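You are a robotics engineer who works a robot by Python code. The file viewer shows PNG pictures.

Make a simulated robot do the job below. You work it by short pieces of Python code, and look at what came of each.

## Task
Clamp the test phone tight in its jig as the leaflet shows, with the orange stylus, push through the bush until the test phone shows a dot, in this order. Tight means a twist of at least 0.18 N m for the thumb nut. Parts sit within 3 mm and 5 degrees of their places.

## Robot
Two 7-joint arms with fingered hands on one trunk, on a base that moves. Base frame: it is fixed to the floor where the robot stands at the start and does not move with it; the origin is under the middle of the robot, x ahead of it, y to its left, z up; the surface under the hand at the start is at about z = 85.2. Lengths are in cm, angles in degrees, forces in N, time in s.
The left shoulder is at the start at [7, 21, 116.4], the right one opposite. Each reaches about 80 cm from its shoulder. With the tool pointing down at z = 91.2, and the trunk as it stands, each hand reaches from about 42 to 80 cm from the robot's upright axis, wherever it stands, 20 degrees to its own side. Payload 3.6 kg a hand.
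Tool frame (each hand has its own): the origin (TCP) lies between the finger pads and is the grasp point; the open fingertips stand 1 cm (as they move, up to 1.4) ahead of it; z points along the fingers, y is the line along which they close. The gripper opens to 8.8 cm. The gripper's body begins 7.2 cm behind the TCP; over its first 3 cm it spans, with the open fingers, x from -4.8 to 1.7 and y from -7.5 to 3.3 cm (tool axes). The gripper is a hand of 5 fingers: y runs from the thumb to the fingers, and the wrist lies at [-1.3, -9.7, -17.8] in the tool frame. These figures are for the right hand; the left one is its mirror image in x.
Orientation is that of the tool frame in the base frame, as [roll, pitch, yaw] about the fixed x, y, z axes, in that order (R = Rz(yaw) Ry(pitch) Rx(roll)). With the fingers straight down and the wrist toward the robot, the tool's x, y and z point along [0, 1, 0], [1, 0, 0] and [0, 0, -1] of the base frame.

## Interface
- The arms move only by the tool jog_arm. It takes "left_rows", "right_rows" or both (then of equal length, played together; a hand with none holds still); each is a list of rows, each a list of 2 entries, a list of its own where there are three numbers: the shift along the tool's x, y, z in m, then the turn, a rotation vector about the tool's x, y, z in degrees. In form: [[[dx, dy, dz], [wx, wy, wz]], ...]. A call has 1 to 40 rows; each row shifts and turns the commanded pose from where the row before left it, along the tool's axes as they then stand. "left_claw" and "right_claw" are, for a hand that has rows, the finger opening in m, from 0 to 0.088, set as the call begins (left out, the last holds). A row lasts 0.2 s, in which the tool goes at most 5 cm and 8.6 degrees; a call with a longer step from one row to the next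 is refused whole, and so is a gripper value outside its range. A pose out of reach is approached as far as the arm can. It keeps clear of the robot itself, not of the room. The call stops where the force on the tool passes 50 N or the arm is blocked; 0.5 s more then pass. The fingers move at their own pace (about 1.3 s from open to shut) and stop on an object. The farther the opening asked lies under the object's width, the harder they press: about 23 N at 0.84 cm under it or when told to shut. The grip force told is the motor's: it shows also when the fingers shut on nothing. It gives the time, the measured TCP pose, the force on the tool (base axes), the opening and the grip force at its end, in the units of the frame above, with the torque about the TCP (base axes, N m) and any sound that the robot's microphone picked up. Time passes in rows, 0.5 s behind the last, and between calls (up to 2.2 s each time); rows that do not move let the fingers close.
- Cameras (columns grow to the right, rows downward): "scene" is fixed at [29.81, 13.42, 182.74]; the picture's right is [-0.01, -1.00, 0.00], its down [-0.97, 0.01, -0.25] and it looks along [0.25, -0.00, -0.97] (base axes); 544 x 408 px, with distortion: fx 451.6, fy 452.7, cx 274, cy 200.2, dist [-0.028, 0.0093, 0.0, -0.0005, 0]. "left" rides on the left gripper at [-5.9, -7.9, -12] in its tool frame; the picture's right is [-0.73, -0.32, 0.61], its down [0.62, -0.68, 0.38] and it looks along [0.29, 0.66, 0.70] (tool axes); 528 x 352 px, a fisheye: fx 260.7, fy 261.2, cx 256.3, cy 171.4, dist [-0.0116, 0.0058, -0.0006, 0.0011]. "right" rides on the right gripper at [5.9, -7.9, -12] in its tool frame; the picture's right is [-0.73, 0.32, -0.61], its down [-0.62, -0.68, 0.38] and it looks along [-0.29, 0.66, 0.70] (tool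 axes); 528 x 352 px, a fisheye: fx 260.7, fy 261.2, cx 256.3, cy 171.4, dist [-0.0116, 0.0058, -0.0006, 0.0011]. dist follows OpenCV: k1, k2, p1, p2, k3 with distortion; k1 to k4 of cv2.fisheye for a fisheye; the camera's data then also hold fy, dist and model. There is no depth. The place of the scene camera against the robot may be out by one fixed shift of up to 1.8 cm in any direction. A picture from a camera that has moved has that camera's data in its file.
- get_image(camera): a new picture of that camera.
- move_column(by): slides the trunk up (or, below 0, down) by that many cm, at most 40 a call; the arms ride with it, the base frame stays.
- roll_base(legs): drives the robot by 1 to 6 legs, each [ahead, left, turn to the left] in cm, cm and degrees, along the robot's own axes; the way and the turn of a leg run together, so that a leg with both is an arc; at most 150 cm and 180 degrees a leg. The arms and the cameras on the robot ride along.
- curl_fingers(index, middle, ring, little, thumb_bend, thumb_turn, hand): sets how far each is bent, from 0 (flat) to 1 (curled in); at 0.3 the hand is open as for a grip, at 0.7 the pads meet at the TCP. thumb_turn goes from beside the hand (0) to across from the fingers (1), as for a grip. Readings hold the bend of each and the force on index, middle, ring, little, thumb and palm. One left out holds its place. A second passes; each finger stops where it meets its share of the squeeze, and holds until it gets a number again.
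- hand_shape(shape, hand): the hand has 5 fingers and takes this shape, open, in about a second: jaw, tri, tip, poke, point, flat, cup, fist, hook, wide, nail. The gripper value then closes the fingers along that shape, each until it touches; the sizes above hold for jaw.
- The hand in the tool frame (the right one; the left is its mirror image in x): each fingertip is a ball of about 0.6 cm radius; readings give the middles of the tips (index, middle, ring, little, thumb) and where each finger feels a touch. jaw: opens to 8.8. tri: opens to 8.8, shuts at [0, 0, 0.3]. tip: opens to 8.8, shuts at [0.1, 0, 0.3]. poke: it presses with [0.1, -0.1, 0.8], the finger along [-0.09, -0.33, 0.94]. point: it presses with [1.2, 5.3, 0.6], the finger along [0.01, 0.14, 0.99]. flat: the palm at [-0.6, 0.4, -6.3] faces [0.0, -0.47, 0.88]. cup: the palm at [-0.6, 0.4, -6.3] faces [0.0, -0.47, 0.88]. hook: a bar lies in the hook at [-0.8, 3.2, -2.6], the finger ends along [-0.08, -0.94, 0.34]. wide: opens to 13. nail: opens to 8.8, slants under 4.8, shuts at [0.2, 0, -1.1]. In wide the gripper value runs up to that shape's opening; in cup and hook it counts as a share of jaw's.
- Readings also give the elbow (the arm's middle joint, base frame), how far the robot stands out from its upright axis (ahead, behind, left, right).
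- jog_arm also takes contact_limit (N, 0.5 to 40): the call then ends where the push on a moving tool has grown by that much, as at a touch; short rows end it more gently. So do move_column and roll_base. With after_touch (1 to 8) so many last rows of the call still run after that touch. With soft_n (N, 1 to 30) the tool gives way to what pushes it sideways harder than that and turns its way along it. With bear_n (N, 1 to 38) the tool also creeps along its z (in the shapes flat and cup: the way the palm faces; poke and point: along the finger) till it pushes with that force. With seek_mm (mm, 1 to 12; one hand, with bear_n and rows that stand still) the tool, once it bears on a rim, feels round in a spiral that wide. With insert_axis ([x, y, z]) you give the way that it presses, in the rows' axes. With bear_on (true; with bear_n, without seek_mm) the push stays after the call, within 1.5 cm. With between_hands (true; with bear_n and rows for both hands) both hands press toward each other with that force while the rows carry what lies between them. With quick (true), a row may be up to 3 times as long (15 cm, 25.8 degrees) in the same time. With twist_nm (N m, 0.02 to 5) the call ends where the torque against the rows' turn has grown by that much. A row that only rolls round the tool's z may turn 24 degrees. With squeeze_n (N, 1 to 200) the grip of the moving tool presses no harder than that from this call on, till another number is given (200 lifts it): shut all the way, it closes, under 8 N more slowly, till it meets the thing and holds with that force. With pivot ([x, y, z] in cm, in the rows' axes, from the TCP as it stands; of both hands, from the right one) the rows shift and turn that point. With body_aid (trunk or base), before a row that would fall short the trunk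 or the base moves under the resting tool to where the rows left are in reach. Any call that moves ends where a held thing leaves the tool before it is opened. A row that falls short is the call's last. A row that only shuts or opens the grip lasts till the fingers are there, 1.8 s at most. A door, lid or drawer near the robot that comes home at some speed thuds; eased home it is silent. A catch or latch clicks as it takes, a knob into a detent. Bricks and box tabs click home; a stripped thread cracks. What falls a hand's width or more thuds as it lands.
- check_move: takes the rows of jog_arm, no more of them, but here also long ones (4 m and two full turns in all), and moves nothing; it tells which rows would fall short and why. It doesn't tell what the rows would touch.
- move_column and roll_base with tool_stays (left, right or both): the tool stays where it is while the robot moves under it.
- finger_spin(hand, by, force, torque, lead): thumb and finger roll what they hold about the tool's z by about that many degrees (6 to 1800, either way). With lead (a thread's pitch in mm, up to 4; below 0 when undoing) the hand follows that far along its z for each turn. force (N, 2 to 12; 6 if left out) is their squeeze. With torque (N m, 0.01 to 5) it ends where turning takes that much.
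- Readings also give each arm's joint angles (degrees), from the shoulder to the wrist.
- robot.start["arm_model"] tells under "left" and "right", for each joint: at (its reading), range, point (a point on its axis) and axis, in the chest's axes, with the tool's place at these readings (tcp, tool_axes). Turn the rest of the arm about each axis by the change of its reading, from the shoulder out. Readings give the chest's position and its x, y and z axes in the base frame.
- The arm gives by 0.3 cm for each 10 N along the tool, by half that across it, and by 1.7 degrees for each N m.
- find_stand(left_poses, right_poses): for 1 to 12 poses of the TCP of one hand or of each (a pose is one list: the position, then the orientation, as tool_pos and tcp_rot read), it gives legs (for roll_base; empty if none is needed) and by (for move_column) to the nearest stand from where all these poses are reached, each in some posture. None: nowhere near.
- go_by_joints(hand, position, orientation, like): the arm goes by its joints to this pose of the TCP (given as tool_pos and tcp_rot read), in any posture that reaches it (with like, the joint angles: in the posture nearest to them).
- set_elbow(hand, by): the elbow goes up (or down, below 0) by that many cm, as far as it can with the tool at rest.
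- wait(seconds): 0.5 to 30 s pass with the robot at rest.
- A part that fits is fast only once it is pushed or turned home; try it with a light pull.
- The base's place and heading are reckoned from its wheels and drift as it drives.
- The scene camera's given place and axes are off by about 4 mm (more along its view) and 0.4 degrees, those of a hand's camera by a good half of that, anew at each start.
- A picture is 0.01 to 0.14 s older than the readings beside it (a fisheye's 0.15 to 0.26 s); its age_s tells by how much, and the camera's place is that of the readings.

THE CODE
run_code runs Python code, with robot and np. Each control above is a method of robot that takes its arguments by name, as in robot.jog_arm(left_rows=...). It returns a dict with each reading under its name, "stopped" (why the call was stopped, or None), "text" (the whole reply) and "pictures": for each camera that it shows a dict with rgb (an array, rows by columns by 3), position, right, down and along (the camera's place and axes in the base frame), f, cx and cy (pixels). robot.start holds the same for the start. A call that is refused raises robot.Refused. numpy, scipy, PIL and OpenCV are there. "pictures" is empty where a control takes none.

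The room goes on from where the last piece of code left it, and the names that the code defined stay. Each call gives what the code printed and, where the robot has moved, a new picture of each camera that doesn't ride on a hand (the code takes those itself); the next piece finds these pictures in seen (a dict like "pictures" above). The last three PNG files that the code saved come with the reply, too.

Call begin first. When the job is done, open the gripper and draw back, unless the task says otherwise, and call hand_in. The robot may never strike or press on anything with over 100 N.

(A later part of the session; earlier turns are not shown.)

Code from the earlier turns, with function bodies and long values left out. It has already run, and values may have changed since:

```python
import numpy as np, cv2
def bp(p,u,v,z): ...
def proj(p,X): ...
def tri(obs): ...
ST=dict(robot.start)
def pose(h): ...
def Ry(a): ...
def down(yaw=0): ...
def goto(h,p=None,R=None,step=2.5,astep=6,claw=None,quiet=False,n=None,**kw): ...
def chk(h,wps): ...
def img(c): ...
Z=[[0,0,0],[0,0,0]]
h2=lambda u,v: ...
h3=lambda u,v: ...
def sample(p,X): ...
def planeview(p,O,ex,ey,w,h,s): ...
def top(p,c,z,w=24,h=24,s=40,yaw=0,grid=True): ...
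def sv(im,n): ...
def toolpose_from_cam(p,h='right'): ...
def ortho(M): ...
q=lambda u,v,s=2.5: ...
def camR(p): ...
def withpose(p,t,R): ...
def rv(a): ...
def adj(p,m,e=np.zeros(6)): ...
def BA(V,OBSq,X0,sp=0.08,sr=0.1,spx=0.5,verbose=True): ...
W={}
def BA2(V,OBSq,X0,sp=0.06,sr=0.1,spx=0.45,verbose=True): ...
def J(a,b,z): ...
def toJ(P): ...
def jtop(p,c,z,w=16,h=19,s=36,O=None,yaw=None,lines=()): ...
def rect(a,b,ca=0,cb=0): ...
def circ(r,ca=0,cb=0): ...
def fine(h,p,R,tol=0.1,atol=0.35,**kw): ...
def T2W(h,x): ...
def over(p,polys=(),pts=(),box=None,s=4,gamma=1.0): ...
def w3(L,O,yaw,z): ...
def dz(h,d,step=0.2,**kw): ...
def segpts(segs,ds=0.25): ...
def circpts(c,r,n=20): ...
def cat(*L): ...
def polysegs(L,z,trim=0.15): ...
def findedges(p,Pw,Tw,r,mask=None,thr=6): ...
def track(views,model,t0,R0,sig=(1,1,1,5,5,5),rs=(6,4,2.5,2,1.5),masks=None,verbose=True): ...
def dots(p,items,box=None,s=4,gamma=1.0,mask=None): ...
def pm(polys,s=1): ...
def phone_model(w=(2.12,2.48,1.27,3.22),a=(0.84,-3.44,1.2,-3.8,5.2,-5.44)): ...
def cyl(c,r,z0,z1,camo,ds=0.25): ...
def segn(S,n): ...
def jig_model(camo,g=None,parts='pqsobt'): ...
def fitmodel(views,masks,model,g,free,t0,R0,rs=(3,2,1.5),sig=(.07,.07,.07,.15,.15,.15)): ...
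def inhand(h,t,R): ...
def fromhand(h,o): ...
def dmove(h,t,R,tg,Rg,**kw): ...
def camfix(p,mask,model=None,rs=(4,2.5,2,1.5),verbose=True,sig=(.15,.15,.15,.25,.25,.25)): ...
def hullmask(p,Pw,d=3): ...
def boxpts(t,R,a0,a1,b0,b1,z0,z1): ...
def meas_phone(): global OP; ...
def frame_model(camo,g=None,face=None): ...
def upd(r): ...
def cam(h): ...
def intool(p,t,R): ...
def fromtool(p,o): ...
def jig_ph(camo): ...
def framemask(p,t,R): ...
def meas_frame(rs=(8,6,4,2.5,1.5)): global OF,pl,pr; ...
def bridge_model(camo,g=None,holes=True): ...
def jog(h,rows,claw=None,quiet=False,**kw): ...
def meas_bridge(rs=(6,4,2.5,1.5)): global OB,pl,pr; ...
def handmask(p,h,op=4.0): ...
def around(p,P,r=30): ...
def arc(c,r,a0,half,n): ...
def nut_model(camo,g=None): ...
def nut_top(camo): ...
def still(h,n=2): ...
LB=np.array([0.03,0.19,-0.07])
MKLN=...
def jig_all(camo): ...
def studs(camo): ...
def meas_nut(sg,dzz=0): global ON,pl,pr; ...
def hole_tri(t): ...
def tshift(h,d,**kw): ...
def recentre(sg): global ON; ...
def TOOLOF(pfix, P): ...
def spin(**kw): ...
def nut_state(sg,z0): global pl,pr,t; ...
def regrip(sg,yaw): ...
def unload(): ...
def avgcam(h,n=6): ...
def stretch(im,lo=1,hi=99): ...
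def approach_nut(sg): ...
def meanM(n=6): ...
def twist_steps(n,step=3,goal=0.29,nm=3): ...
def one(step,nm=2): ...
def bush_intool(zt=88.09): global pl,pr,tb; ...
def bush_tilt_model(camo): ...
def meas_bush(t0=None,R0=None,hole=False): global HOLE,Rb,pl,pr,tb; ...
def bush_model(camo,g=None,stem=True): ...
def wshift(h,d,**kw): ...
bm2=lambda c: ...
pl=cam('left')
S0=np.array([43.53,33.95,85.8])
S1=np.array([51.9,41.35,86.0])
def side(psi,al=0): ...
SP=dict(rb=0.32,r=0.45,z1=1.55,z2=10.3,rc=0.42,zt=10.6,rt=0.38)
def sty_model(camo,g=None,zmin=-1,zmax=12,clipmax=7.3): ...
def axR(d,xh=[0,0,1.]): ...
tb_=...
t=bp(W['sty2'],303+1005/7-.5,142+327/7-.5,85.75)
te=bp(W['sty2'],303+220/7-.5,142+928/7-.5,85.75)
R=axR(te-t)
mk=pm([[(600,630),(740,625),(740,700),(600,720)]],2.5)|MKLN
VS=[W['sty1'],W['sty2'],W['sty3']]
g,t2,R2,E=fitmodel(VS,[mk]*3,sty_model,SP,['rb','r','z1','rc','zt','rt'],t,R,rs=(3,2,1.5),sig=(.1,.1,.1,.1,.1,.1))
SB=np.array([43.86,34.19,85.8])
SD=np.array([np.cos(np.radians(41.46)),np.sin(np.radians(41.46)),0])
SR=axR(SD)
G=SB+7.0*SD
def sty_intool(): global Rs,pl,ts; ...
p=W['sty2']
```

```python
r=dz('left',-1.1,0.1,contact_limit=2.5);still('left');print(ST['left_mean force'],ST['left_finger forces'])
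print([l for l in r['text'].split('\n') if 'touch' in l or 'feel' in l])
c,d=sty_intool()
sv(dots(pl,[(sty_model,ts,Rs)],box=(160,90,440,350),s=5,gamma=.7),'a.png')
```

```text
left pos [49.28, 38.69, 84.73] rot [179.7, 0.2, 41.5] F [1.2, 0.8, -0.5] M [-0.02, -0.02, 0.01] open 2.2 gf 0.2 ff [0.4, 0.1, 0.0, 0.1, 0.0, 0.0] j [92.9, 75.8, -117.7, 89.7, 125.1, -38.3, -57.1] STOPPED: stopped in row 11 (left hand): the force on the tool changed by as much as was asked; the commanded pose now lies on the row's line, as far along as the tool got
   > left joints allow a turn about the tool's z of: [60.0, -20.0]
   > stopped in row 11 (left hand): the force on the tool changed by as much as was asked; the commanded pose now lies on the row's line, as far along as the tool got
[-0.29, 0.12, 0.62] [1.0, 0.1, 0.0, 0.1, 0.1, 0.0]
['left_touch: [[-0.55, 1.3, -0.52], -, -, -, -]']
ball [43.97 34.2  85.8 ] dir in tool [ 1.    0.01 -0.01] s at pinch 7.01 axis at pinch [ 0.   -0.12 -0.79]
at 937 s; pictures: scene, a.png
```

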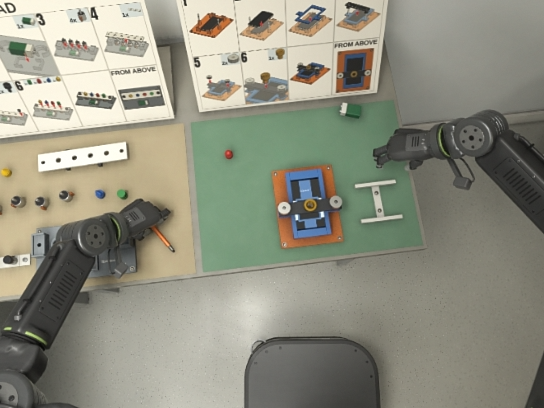

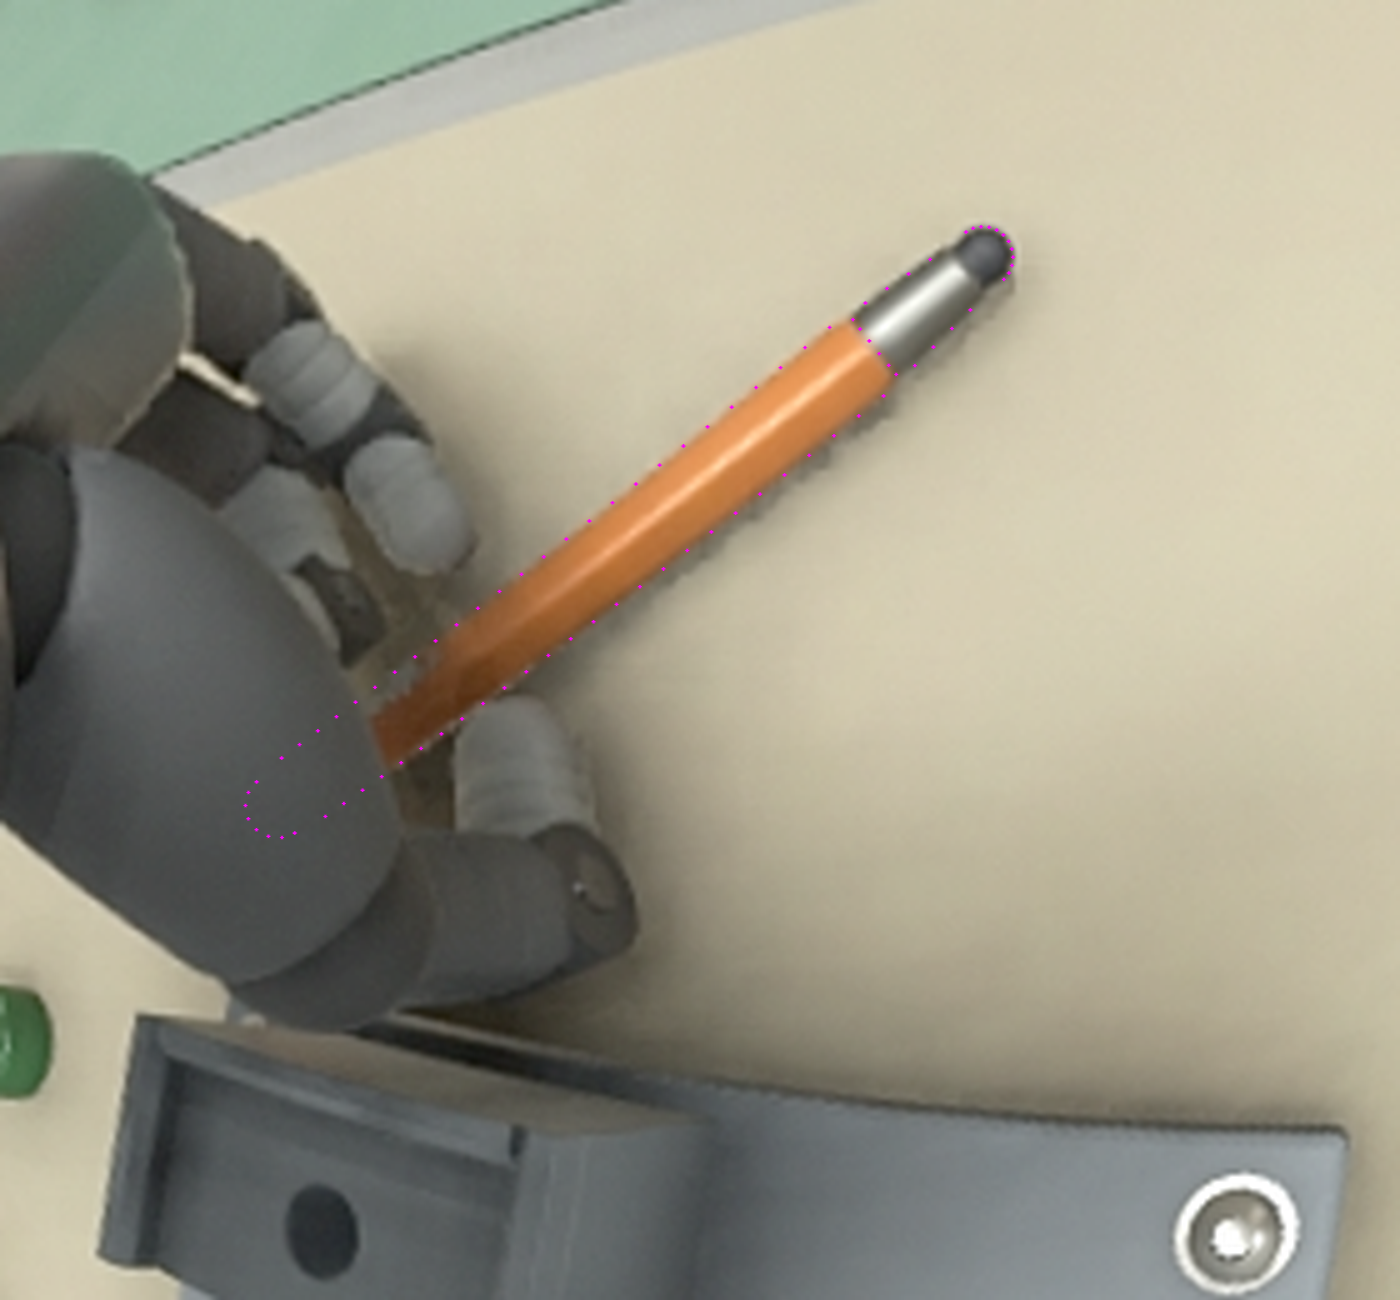

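```python
GP=pose('left')
r=jog('left',[Z]*3,bear_n=3);print(ST['left_fingertips'],[l for l in r['text'].split('\n') if 'touch' in l])
r=jog('left',[Z]*6,claw=0.0,squeeze_n=5,bear_n=3);print(ST['left_fingertips'],[l for l in r['text'].split('\n') if 'touch' in l])
GP2=pose('left')
c,d=sty_intool()
sv(dots(pl,[(sty_model,ts,Rs)],box=(160,90,440,350),s=5,gamma=.7),'a.png')
r=dz('left',1.2,0.6);print(ST['left_fingertips'],[l for l in r['text'].split('\n') if 'touch' in l])
still('left');pl=cam('left')
sv(over(pl,box=(160,90,440,350),s=5,gamma=.7),'b.png')
```

```text
left pos [49.25, 38.68, 84.77] rot [179.7, 0.2, 41.5] F [0.4, -0.4, 2.2] M [-0.04, -0.02, 0.0] open 2.2 gf 0.0 ff [2.0, 0.1, 0.1, 0.0, 0.0, 0.0] j [92.8, 75.8, -117.6, 89.6, 125.2, -38.4, -57.3]
   > left joints allow a turn about the tool's z of: [60.0, -20.0]
[[-0.14, 1.7, -1.08], [0.67, -0.33, -3.89], [2.0, -0.57, -4.6], [2.99, -0.62, -5.17], [-0.17, -1.72, -1.23]] ['left_touch: [[-0.55, 1.4, -0.29], -, -, -, -]']
left pos [49.3, 38.85, 84.6] rot [179.7, 0.2, 41.5] F [-0.9, 0.6, 1.8] M [0.05, -0.02, -0.04] open 0.62 gf 5.1 ff [4.0, 0.0, 0.1, 0.0, 4.9, 0.1] j [92.6, 75.7, -117.6, 89.4, 125.3, -38.4, -57.4]
   > left joints allow a turn about the tool's z of: [60.0, -20.0]
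[[-0.27, 0.68, -1.09], [0.72, -0.37, -4.79], [2.02, -0.51, -5.28], [3.02, -0.61, -5.74], [-0.18, -1.06, -1.2]] ['left_touch: [[-0.3, 0.38, -0.95], -, -, -, [-0.23, -0.61, -0.98]]']
ball [43.78 34.15 85.8 ] dir in tool [ 1.    0.02 -0.01] s at pinch 7.06 axis at pinch [ 0.   -0.03 -0.81]
left pos [49.28, 38.73, 85.85] rot [179.7, 0.2, 41.5] F [-0.3, 0.0, 0.1] M [-0.02, 0.02, -0.01] open 0.57 gf 4.7 ff [2.9, 0.0, 0.0, 0.0, 2.9, 0.0] j [94.0, 76.5, -117.0, 90.3, 123.9, -39.8, -55.8]
   > left joints allow a turn about the tool's z of: [60.0, -20.0]
[[-0.27, 0.68, -1.09], [0.76, -0.16, -4.61], [2.02, -0.51, -5.28], [3.02, -0.61, -5.74], [-0.22, -1.07, -1.24]] ['left_touch: [[-0.1, 0.34, -0.78], -, -, -, [-0.15, -0.43, -0.92]]']
at 942 s; pictures: scene, a.png, b.png
```

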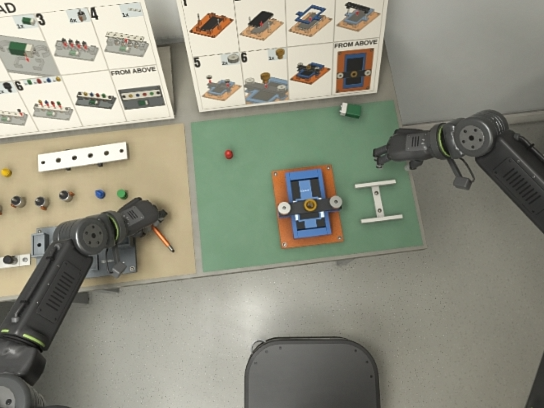

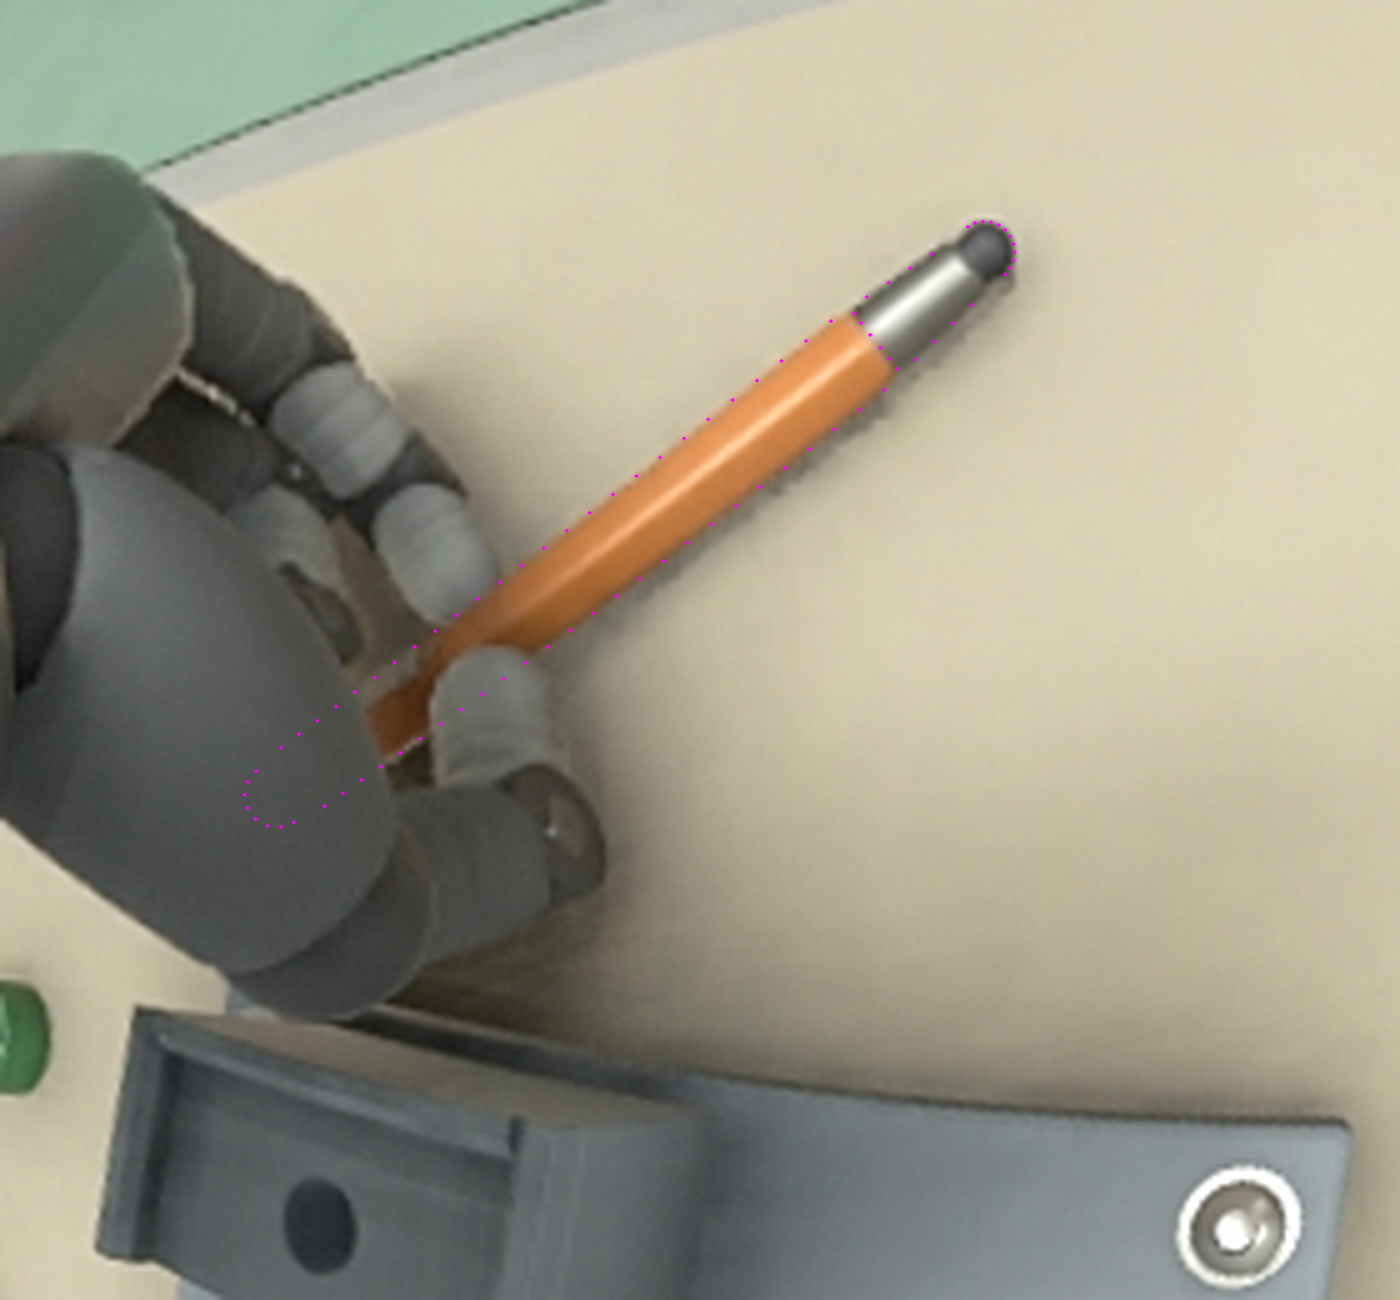

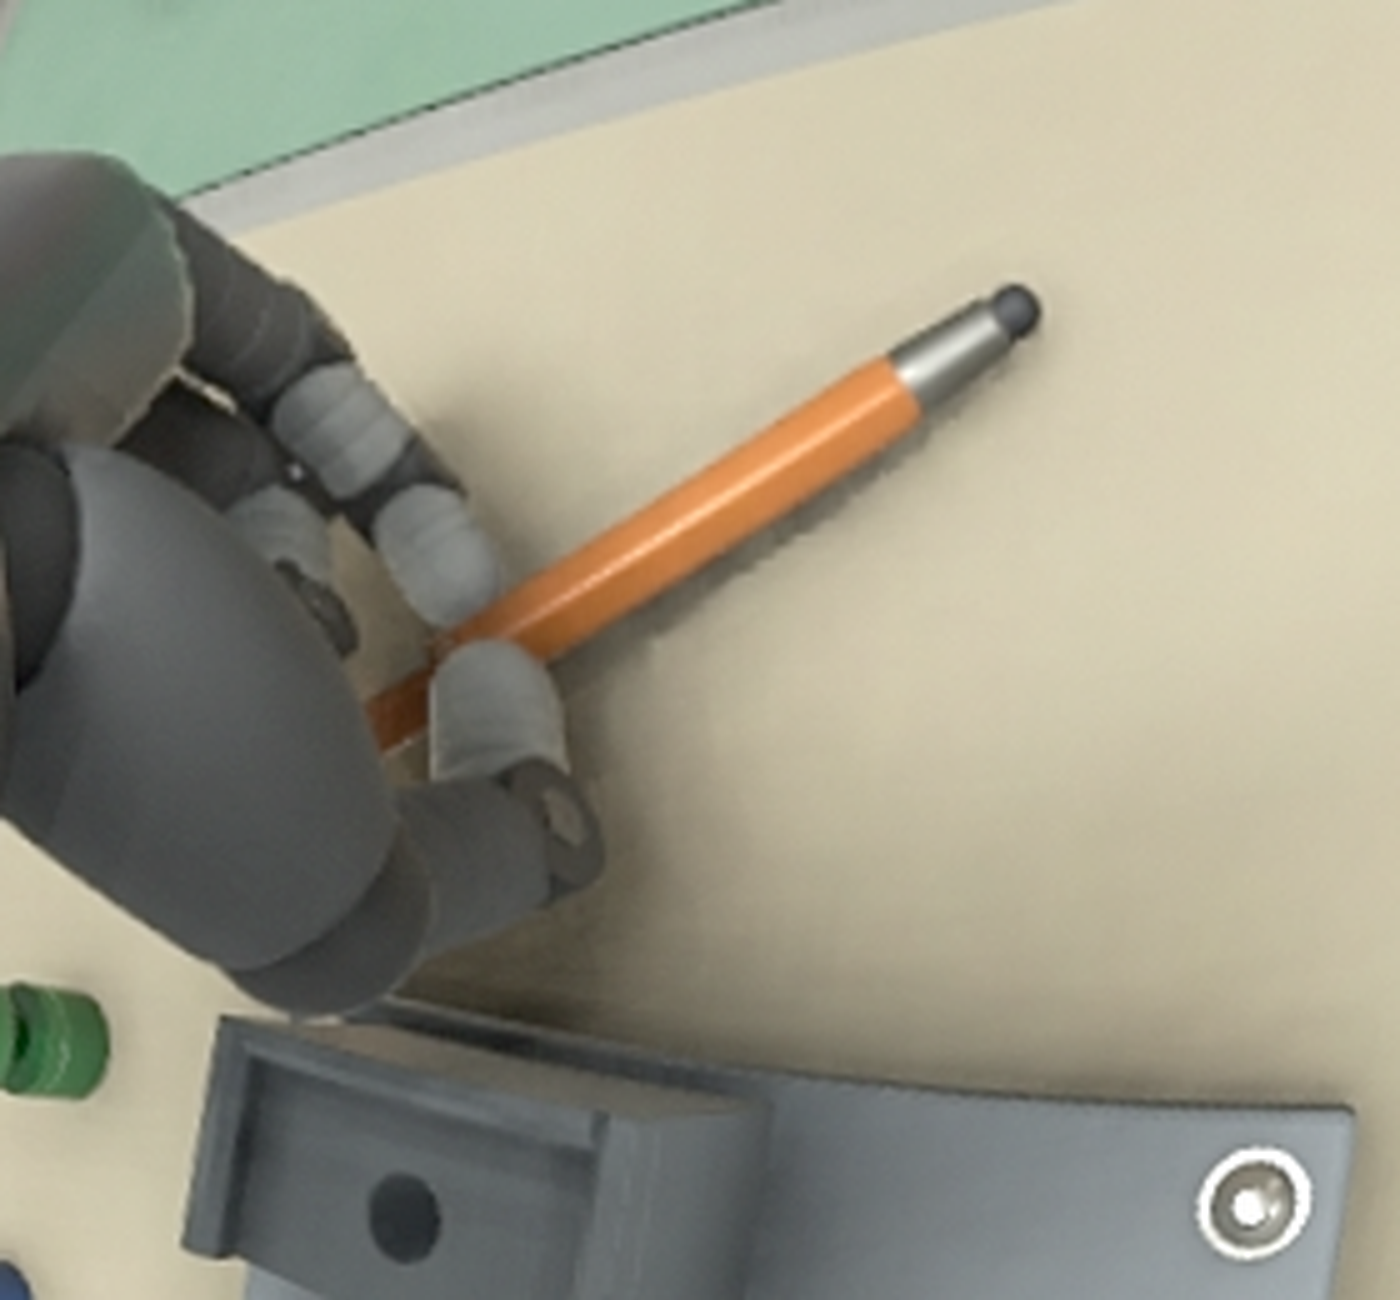

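```python
MKN=pm([[(0,0),(200,120),(262,190),(262,215),(275,225),(285,270),(230,300),(120,352),(0,352)]],1)
def sty_hand(t0,R0,sig=(.3,.3,.3,4,4,4),name='a.png'):
    global pl,ts,Rs
    pl=cam('left')
    ts,Rs=track([pl],lambda c:sty_model(c,zmax=6),t0,R0,sig=sig,masks=[MKN],rs=(4,3,2,1.5),verbose=False)
    a,A=intool(pl,ts,Rs);a=a-LB;d=A[:,2];s=(-0.25-a[0])/d[0];c=a+s*d
    print('ball',ts,'in tool',a,'dir',d,'s %.2f'%s,'axis at pinch',c,'px',proj(pl,ts),proj(pl,ts+Rs[:,2]*5.5),'open',ST['left_opening'],ST['left_finger forces'])
    sv(dots(pl,[(sty_model,ts,Rs)],box=(160,90,440,350),s=5,gamma=.7),name)
    return a,d
t0=bp(pl,160+1017/5-.5,90+310/5-.5,85.75);tp,Rt=pl['tool'];pin=tp+Rt@(np.array([-.25,-.1,-.9])+LB);print(t0,np.linalg.norm(pin-t0))
sty_hand(t0,axR(pin-t0))
upd(robot.wait(seconds=8))
sty_hand(ts,Rs,name='b.png');print(ST['left_fingertips'])
```

```text
[43.78 34.31 85.75] 6.825184475562028
ball [43.88 34.25 85.58] in tool [-6.95 -0.22  0.36] dir [ 0.99  0.05 -0.11] s 6.75 axis at pinch [-0.25  0.15 -0.39] px [362.19 152.04] [279.57 205.44] open 0.6 [2.9, 0.0, 0.1, 0.0, 2.8, 0.1]
ball [43.94 34.09 85.51] in tool [-7.   -0.05  0.42] dir [ 1.    0.05 -0.08] s 6.78 axis at pinch [-0.25  0.26 -0.15] px [361.58 150.01] [281.21 204.49] open 0.56 [3.6, 0.0, 0.1, 0.1, 3.4, 0.0]
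[[-0.27, 0.68, -1.09], [0.72, -0.2, -4.84], [2.11, -0.4, -5.43], [3.15, -0.51, -5.79], [-0.22, -1.07, -1.24]]
at 950 s; pictures: scene, a.png, b.png
```

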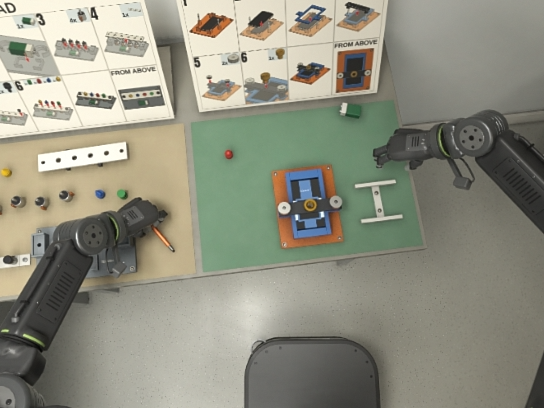

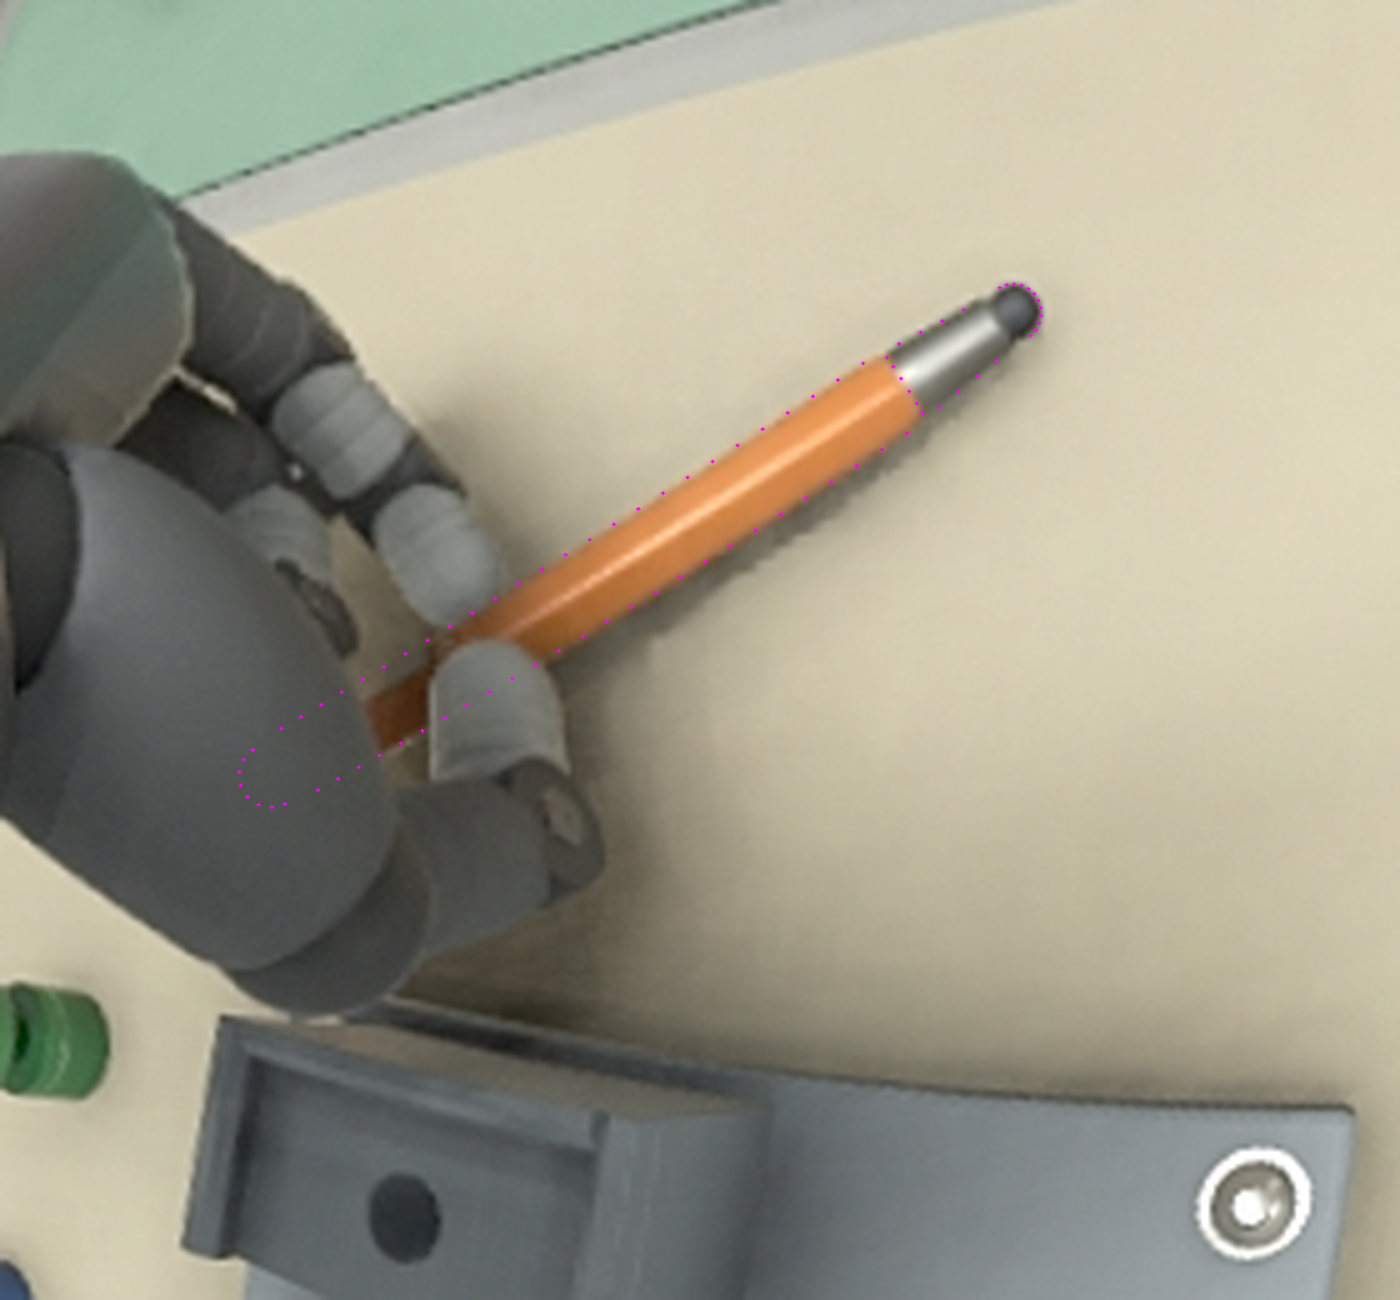

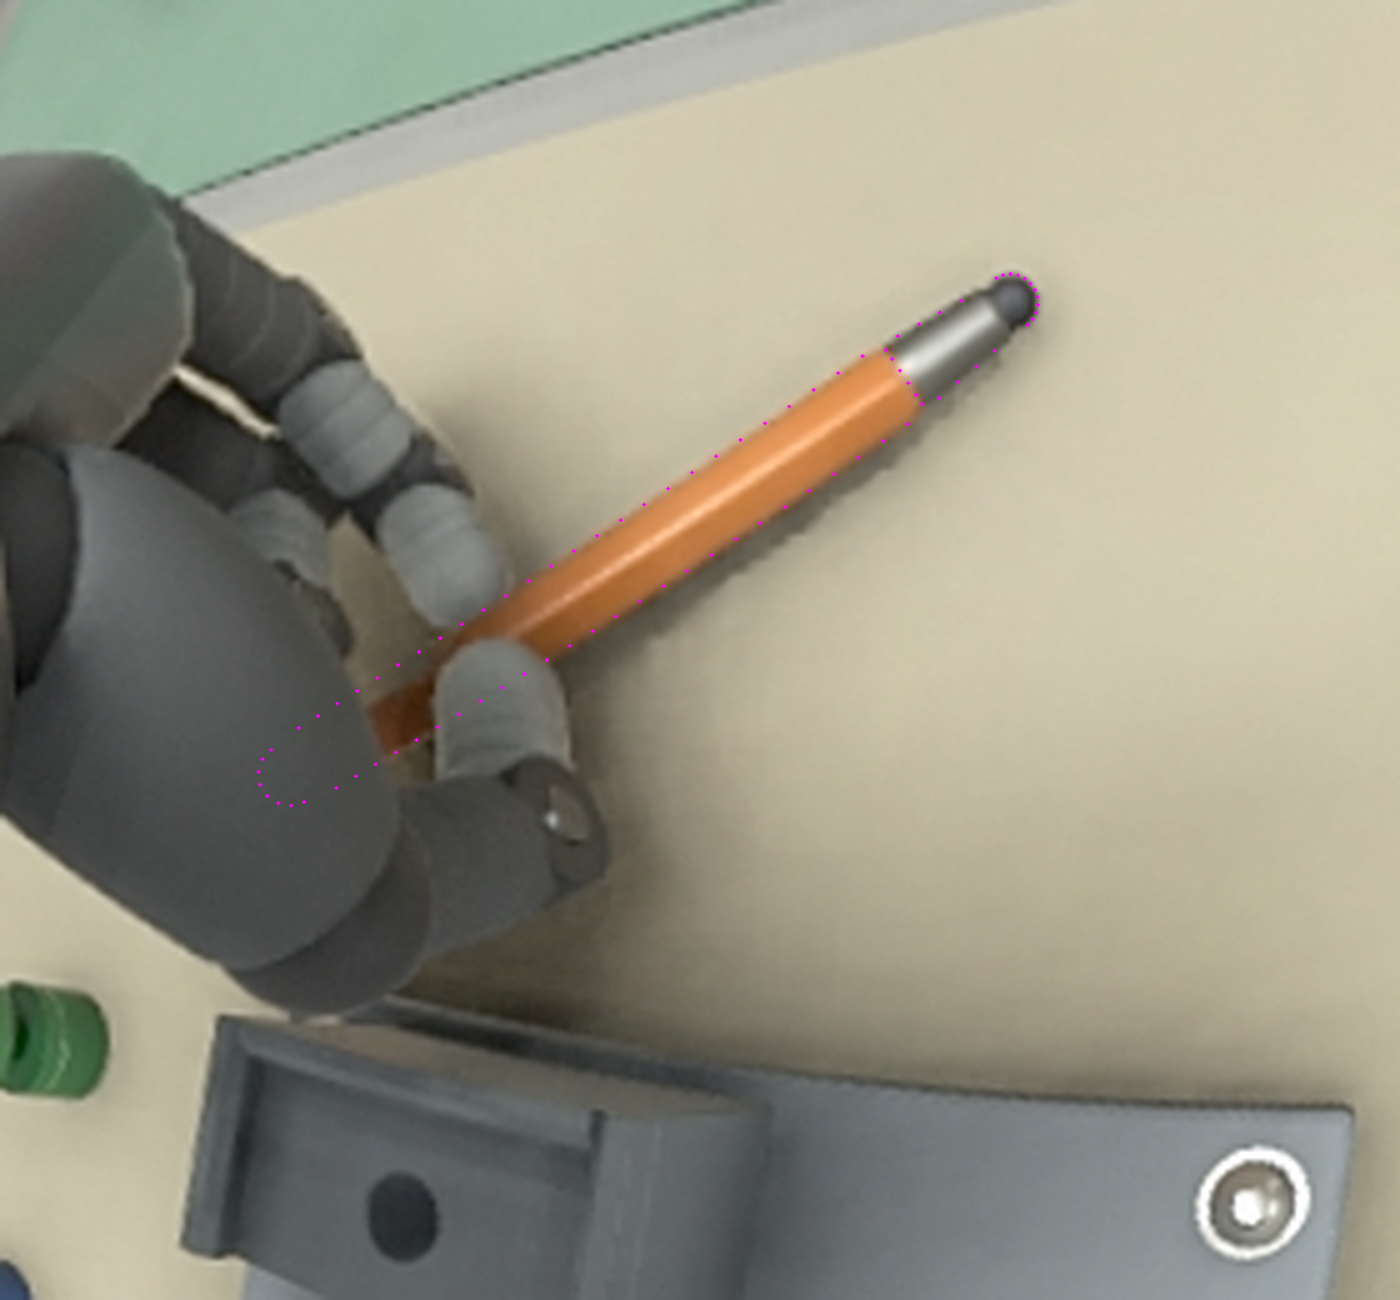

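```python
r=dz('left',-1.15,0.1,contact_limit=2.5)
jog('left',[Z]*5,claw=0.021,quiet=True)
dz('left',2.0,0.4,quiet=True);still('left')
c,d=sty_intool()
dz('left',6.0,1,quiet=True)
r=upd(robot.hand_shape(shape='tri',hand='left'))
jog('left',[Z]*6,claw=0.019,quiet=True);print(ST['left_fingertips'],ST['left_opening'])
SB2=ts.copy();SR2=Rs.copy();G=SB2+7.0*SR2[:,2];yaw=np.degrees(np.arctan2(SR2[1,2],SR2[0,2]))-90;print(yaw,G)
fine('left',np.array([G[0],G[1],87.8]),down(yaw),step=.6,contact_limit=3);still('left')
c,d=sty_intool()
sv(dots(pl,[(sty_model,ts,Rs)],box=(160,90,440,350),s=5,gamma=.7),'a.png')
```

```text
left pos [49.33, 38.83, 84.89] rot [179.7, 0.2, 41.5] F [0.6, 0.2, 0.7] M [-0.01, 0.03, 0.01] open 0.55 gf 4.4 ff [4.5, 0.1, 0.1, 0.0, 4.3, 0.1] j [92.3, 75.8, -116.7, 89.5, 124.8, -38.8, -56.9] STOPPED: stopped in row 12 (left hand): the force on the tool changed by as much as was asked; the commanded pose now lies on the row's line, as far along as the tool got
   > left joints allow a turn about the tool's z of: [60.0, -20.0]
   > stopped in row 12 (left hand): the force on the tool changed by as much as was asked; the commanded pose now lies on the row's line, as far along as the tool got
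ball [44.07 34.11 85.8 ] dir in tool [ 1.  0. -0.] s at pinch 7.08 axis at pinch [ 0.   -0.05  1.19]
[[-0.67, 1.48, 0.22], [0.77, 1.48, 0.27], [2.07, -0.63, -4.6], [3.01, -0.69, -5.21], [0.02, -1.52, 0.25]] 1.82
-48.72411081945677 [49.33 38.73 85.8 ]
left pos [49.31, 38.7, 87.81] rot [-179.8, 0.0, 41.4] F [-1.4, -0.1, -0.4] M [0.05, -0.02, -0.03] open 1.82 gf 0.1 ff [0.1, 0.1, 0.0, 0.1, 0.0, 0.1] j [92.7, 77.4, -112.6, 91.4, 120.3, -42.4, -52.4]
   > left joints allow a turn about the tool's z of: [60.0, -20.0]
ball [43.88 34.05 85.8 ] dir in tool [ 1.  0. -0.] s at pinch 7.08 axis at pinch [ 0.   -0.16  2.24]
at 965 s; pictures: scene, a.png
```

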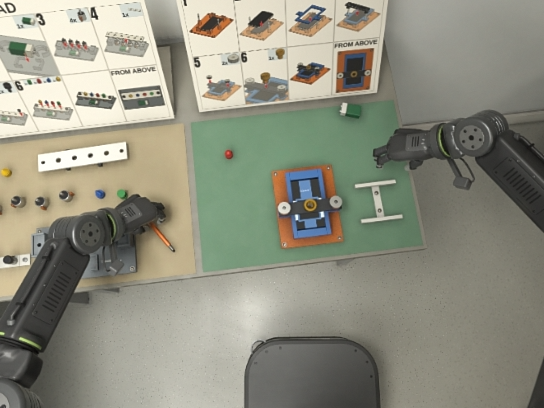

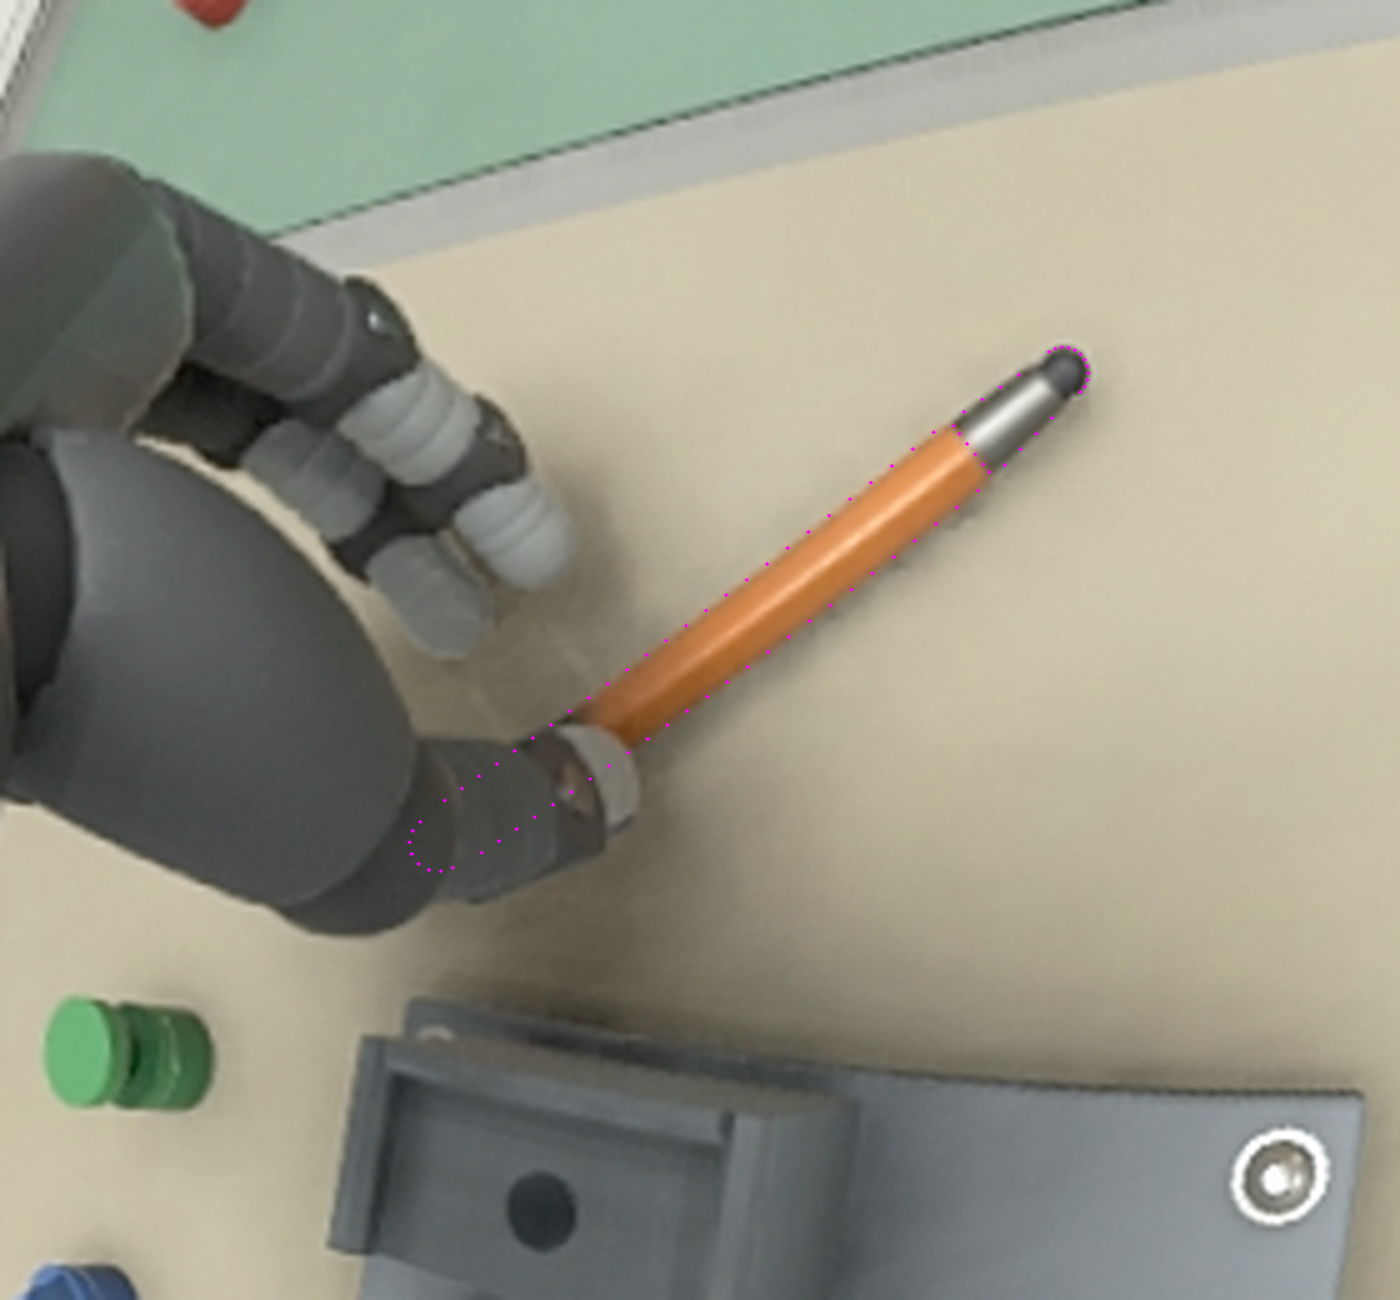

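```python
tshift('left',[0,-0.17,0],quiet=True)
r=dz('left',-1.2,0.3,contact_limit=2.5,quiet=True);still('left')
c,d=sty_intool()
r=dz('left',-1.0,0.1,contact_limit=2.5);still('left');print(ST['left_touch'] if 'left_touch' in ST else '')
c,d=sty_intool()
r=jog('left',[Z]*3,bear_n=3);print(ST['left_fingertips'],[l for l in r['text'].split('\n') if 'touch' in l])
r=jog('left',[Z]*6,claw=0.0,squeeze_n=7.5,bear_n=3);print(ST['left_fingertips'],[l for l in r['text'].split('\n') if 'touch' in l])
GP2=pose('left')
c,d=sty_intool()
sv(dots(pl,[(sty_model,ts,Rs)],box=(160,90,440,350),s=5,gamma=.7),'a.png')
r=dz('left',1.0,0.3);print(ST['left_fingertips'],[l for l in r['text'].split('\n') if 'touch' in l])
still('left');pl=cam('left')
sv(over(pl,box=(160,90,440,350),s=5,gamma=.7),'b.png')
```

```text
ball [43.96 34.05 85.8 ] dir in tool [1. 0. 0.] s at pinch 7.01 axis at pinch [0.   0.11 1.21]
left pos [49.02, 38.9, 86.21] rot [-179.8, 0.0, 41.4] F [-0.5, -0.4, 0.1] M [0.01, -0.03, -0.02] open 1.92 gf 0.1 ff [0.2, 0.0, 0.0, 0.0, 0.2, 0.0] j [90.1, 77.1, -112.5, 90.7, 121.5, -40.5, -54.5] STOPPED: stopped in row 7 (left hand): the force on the tool changed by as much as was asked; the commanded pose now lies on the row's line, as far along as the tool got
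   > left joints allow a turn about the tool's z of: [60.0, -20.0]
   > stopped in row 7 (left hand): the force on the tool changed by as much as was asked; the commanded pose now lies on the row's line, as far along as the tool got

ball [43.99 34.1  85.8 ] dir in tool [ 1.    0.01 -0.  ] s at pinch 6.96 axis at pinch [0.   0.22 0.69]
left pos [49.0, 38.93, 86.2] rot [-179.9, 0.0, 41.0] F [-0.5, 0.7, 2.5] M [-0.01, 0.04, 0.01] open 1.89 gf 0.1 ff [0.7, 0.1, 0.0, 0.0, 1.8, 0.1] j [89.8, 77.0, -112.2, 90.3, 122.0, -40.8, -55.3]
   > left joints allow a turn about the tool's z of: [60.0, -20.0]
[[-0.75, 1.58, 0.39], [0.75, 1.55, 0.23], [2.07, -0.63, -4.6], [3.01, -0.69, -5.21], [0.01, -1.57, 0.32]] ['left_touch: [[-0.84, 1.64, 1.01], -, -, -, [-0.29, -1.94, 0.95]]']
left pos [48.95, 38.9, 86.34] rot [-179.9, 0.1, 41.0] F [0.0, -1.3, 3.1] M [0.02, 0.0, 0.02] open 0.0 gf 4.5 ff [5.5, 1.2, 0.0, 0.0, 5.4, 0.1] j [89.8, 77.0, -112.1, 90.3, 122.1, -41.0, -55.3]
   > left joints allow a turn about the tool's z of: [60.0, -20.0]
[[-0.64, 0.5, 0.4], [0.68, 0.5, 0.3], [2.09, -0.6, -5.01], [3.0, -0.65, -5.55], [0.05, -1.0, 0.24]] ['left_touch: [[-0.68, 0.21, 0.55], [0.65, 0.14, 0.67], -, -, [-0.03, -0.72, 0.5]]']
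ball [43.65 34.22 85.8 ] dir in tool [ 1.   -0.02 -0.  ] s at pinch 6.98 axis at pinch [ 0.   -0.19  0.79]
left pos [49.16, 39.04, 87.37] rot [-179.8, 0.0, 41.0] F [0.4, 0.5, 0.4] M [-0.02, 0.0, 0.02] open 0.0 gf 7.6 ff [0.0, 0.1, 0.1, 0.1, 0.1, 0.0] j [90.9, 77.8, -111.4, 90.9, 121.1, -42.5, -54.2]
   > left joints allow a turn about the tool's z of: [60.0, -20.0]
[[-0.72, 0.03, 0.31], [0.84, 0.2, 0.21], [2.07, -0.47, -5.44], [3.03, -0.47, -5.83], [0.07, -0.41, 0.26]] []
at 974 s; pictures: scene, a.png, b.png
```

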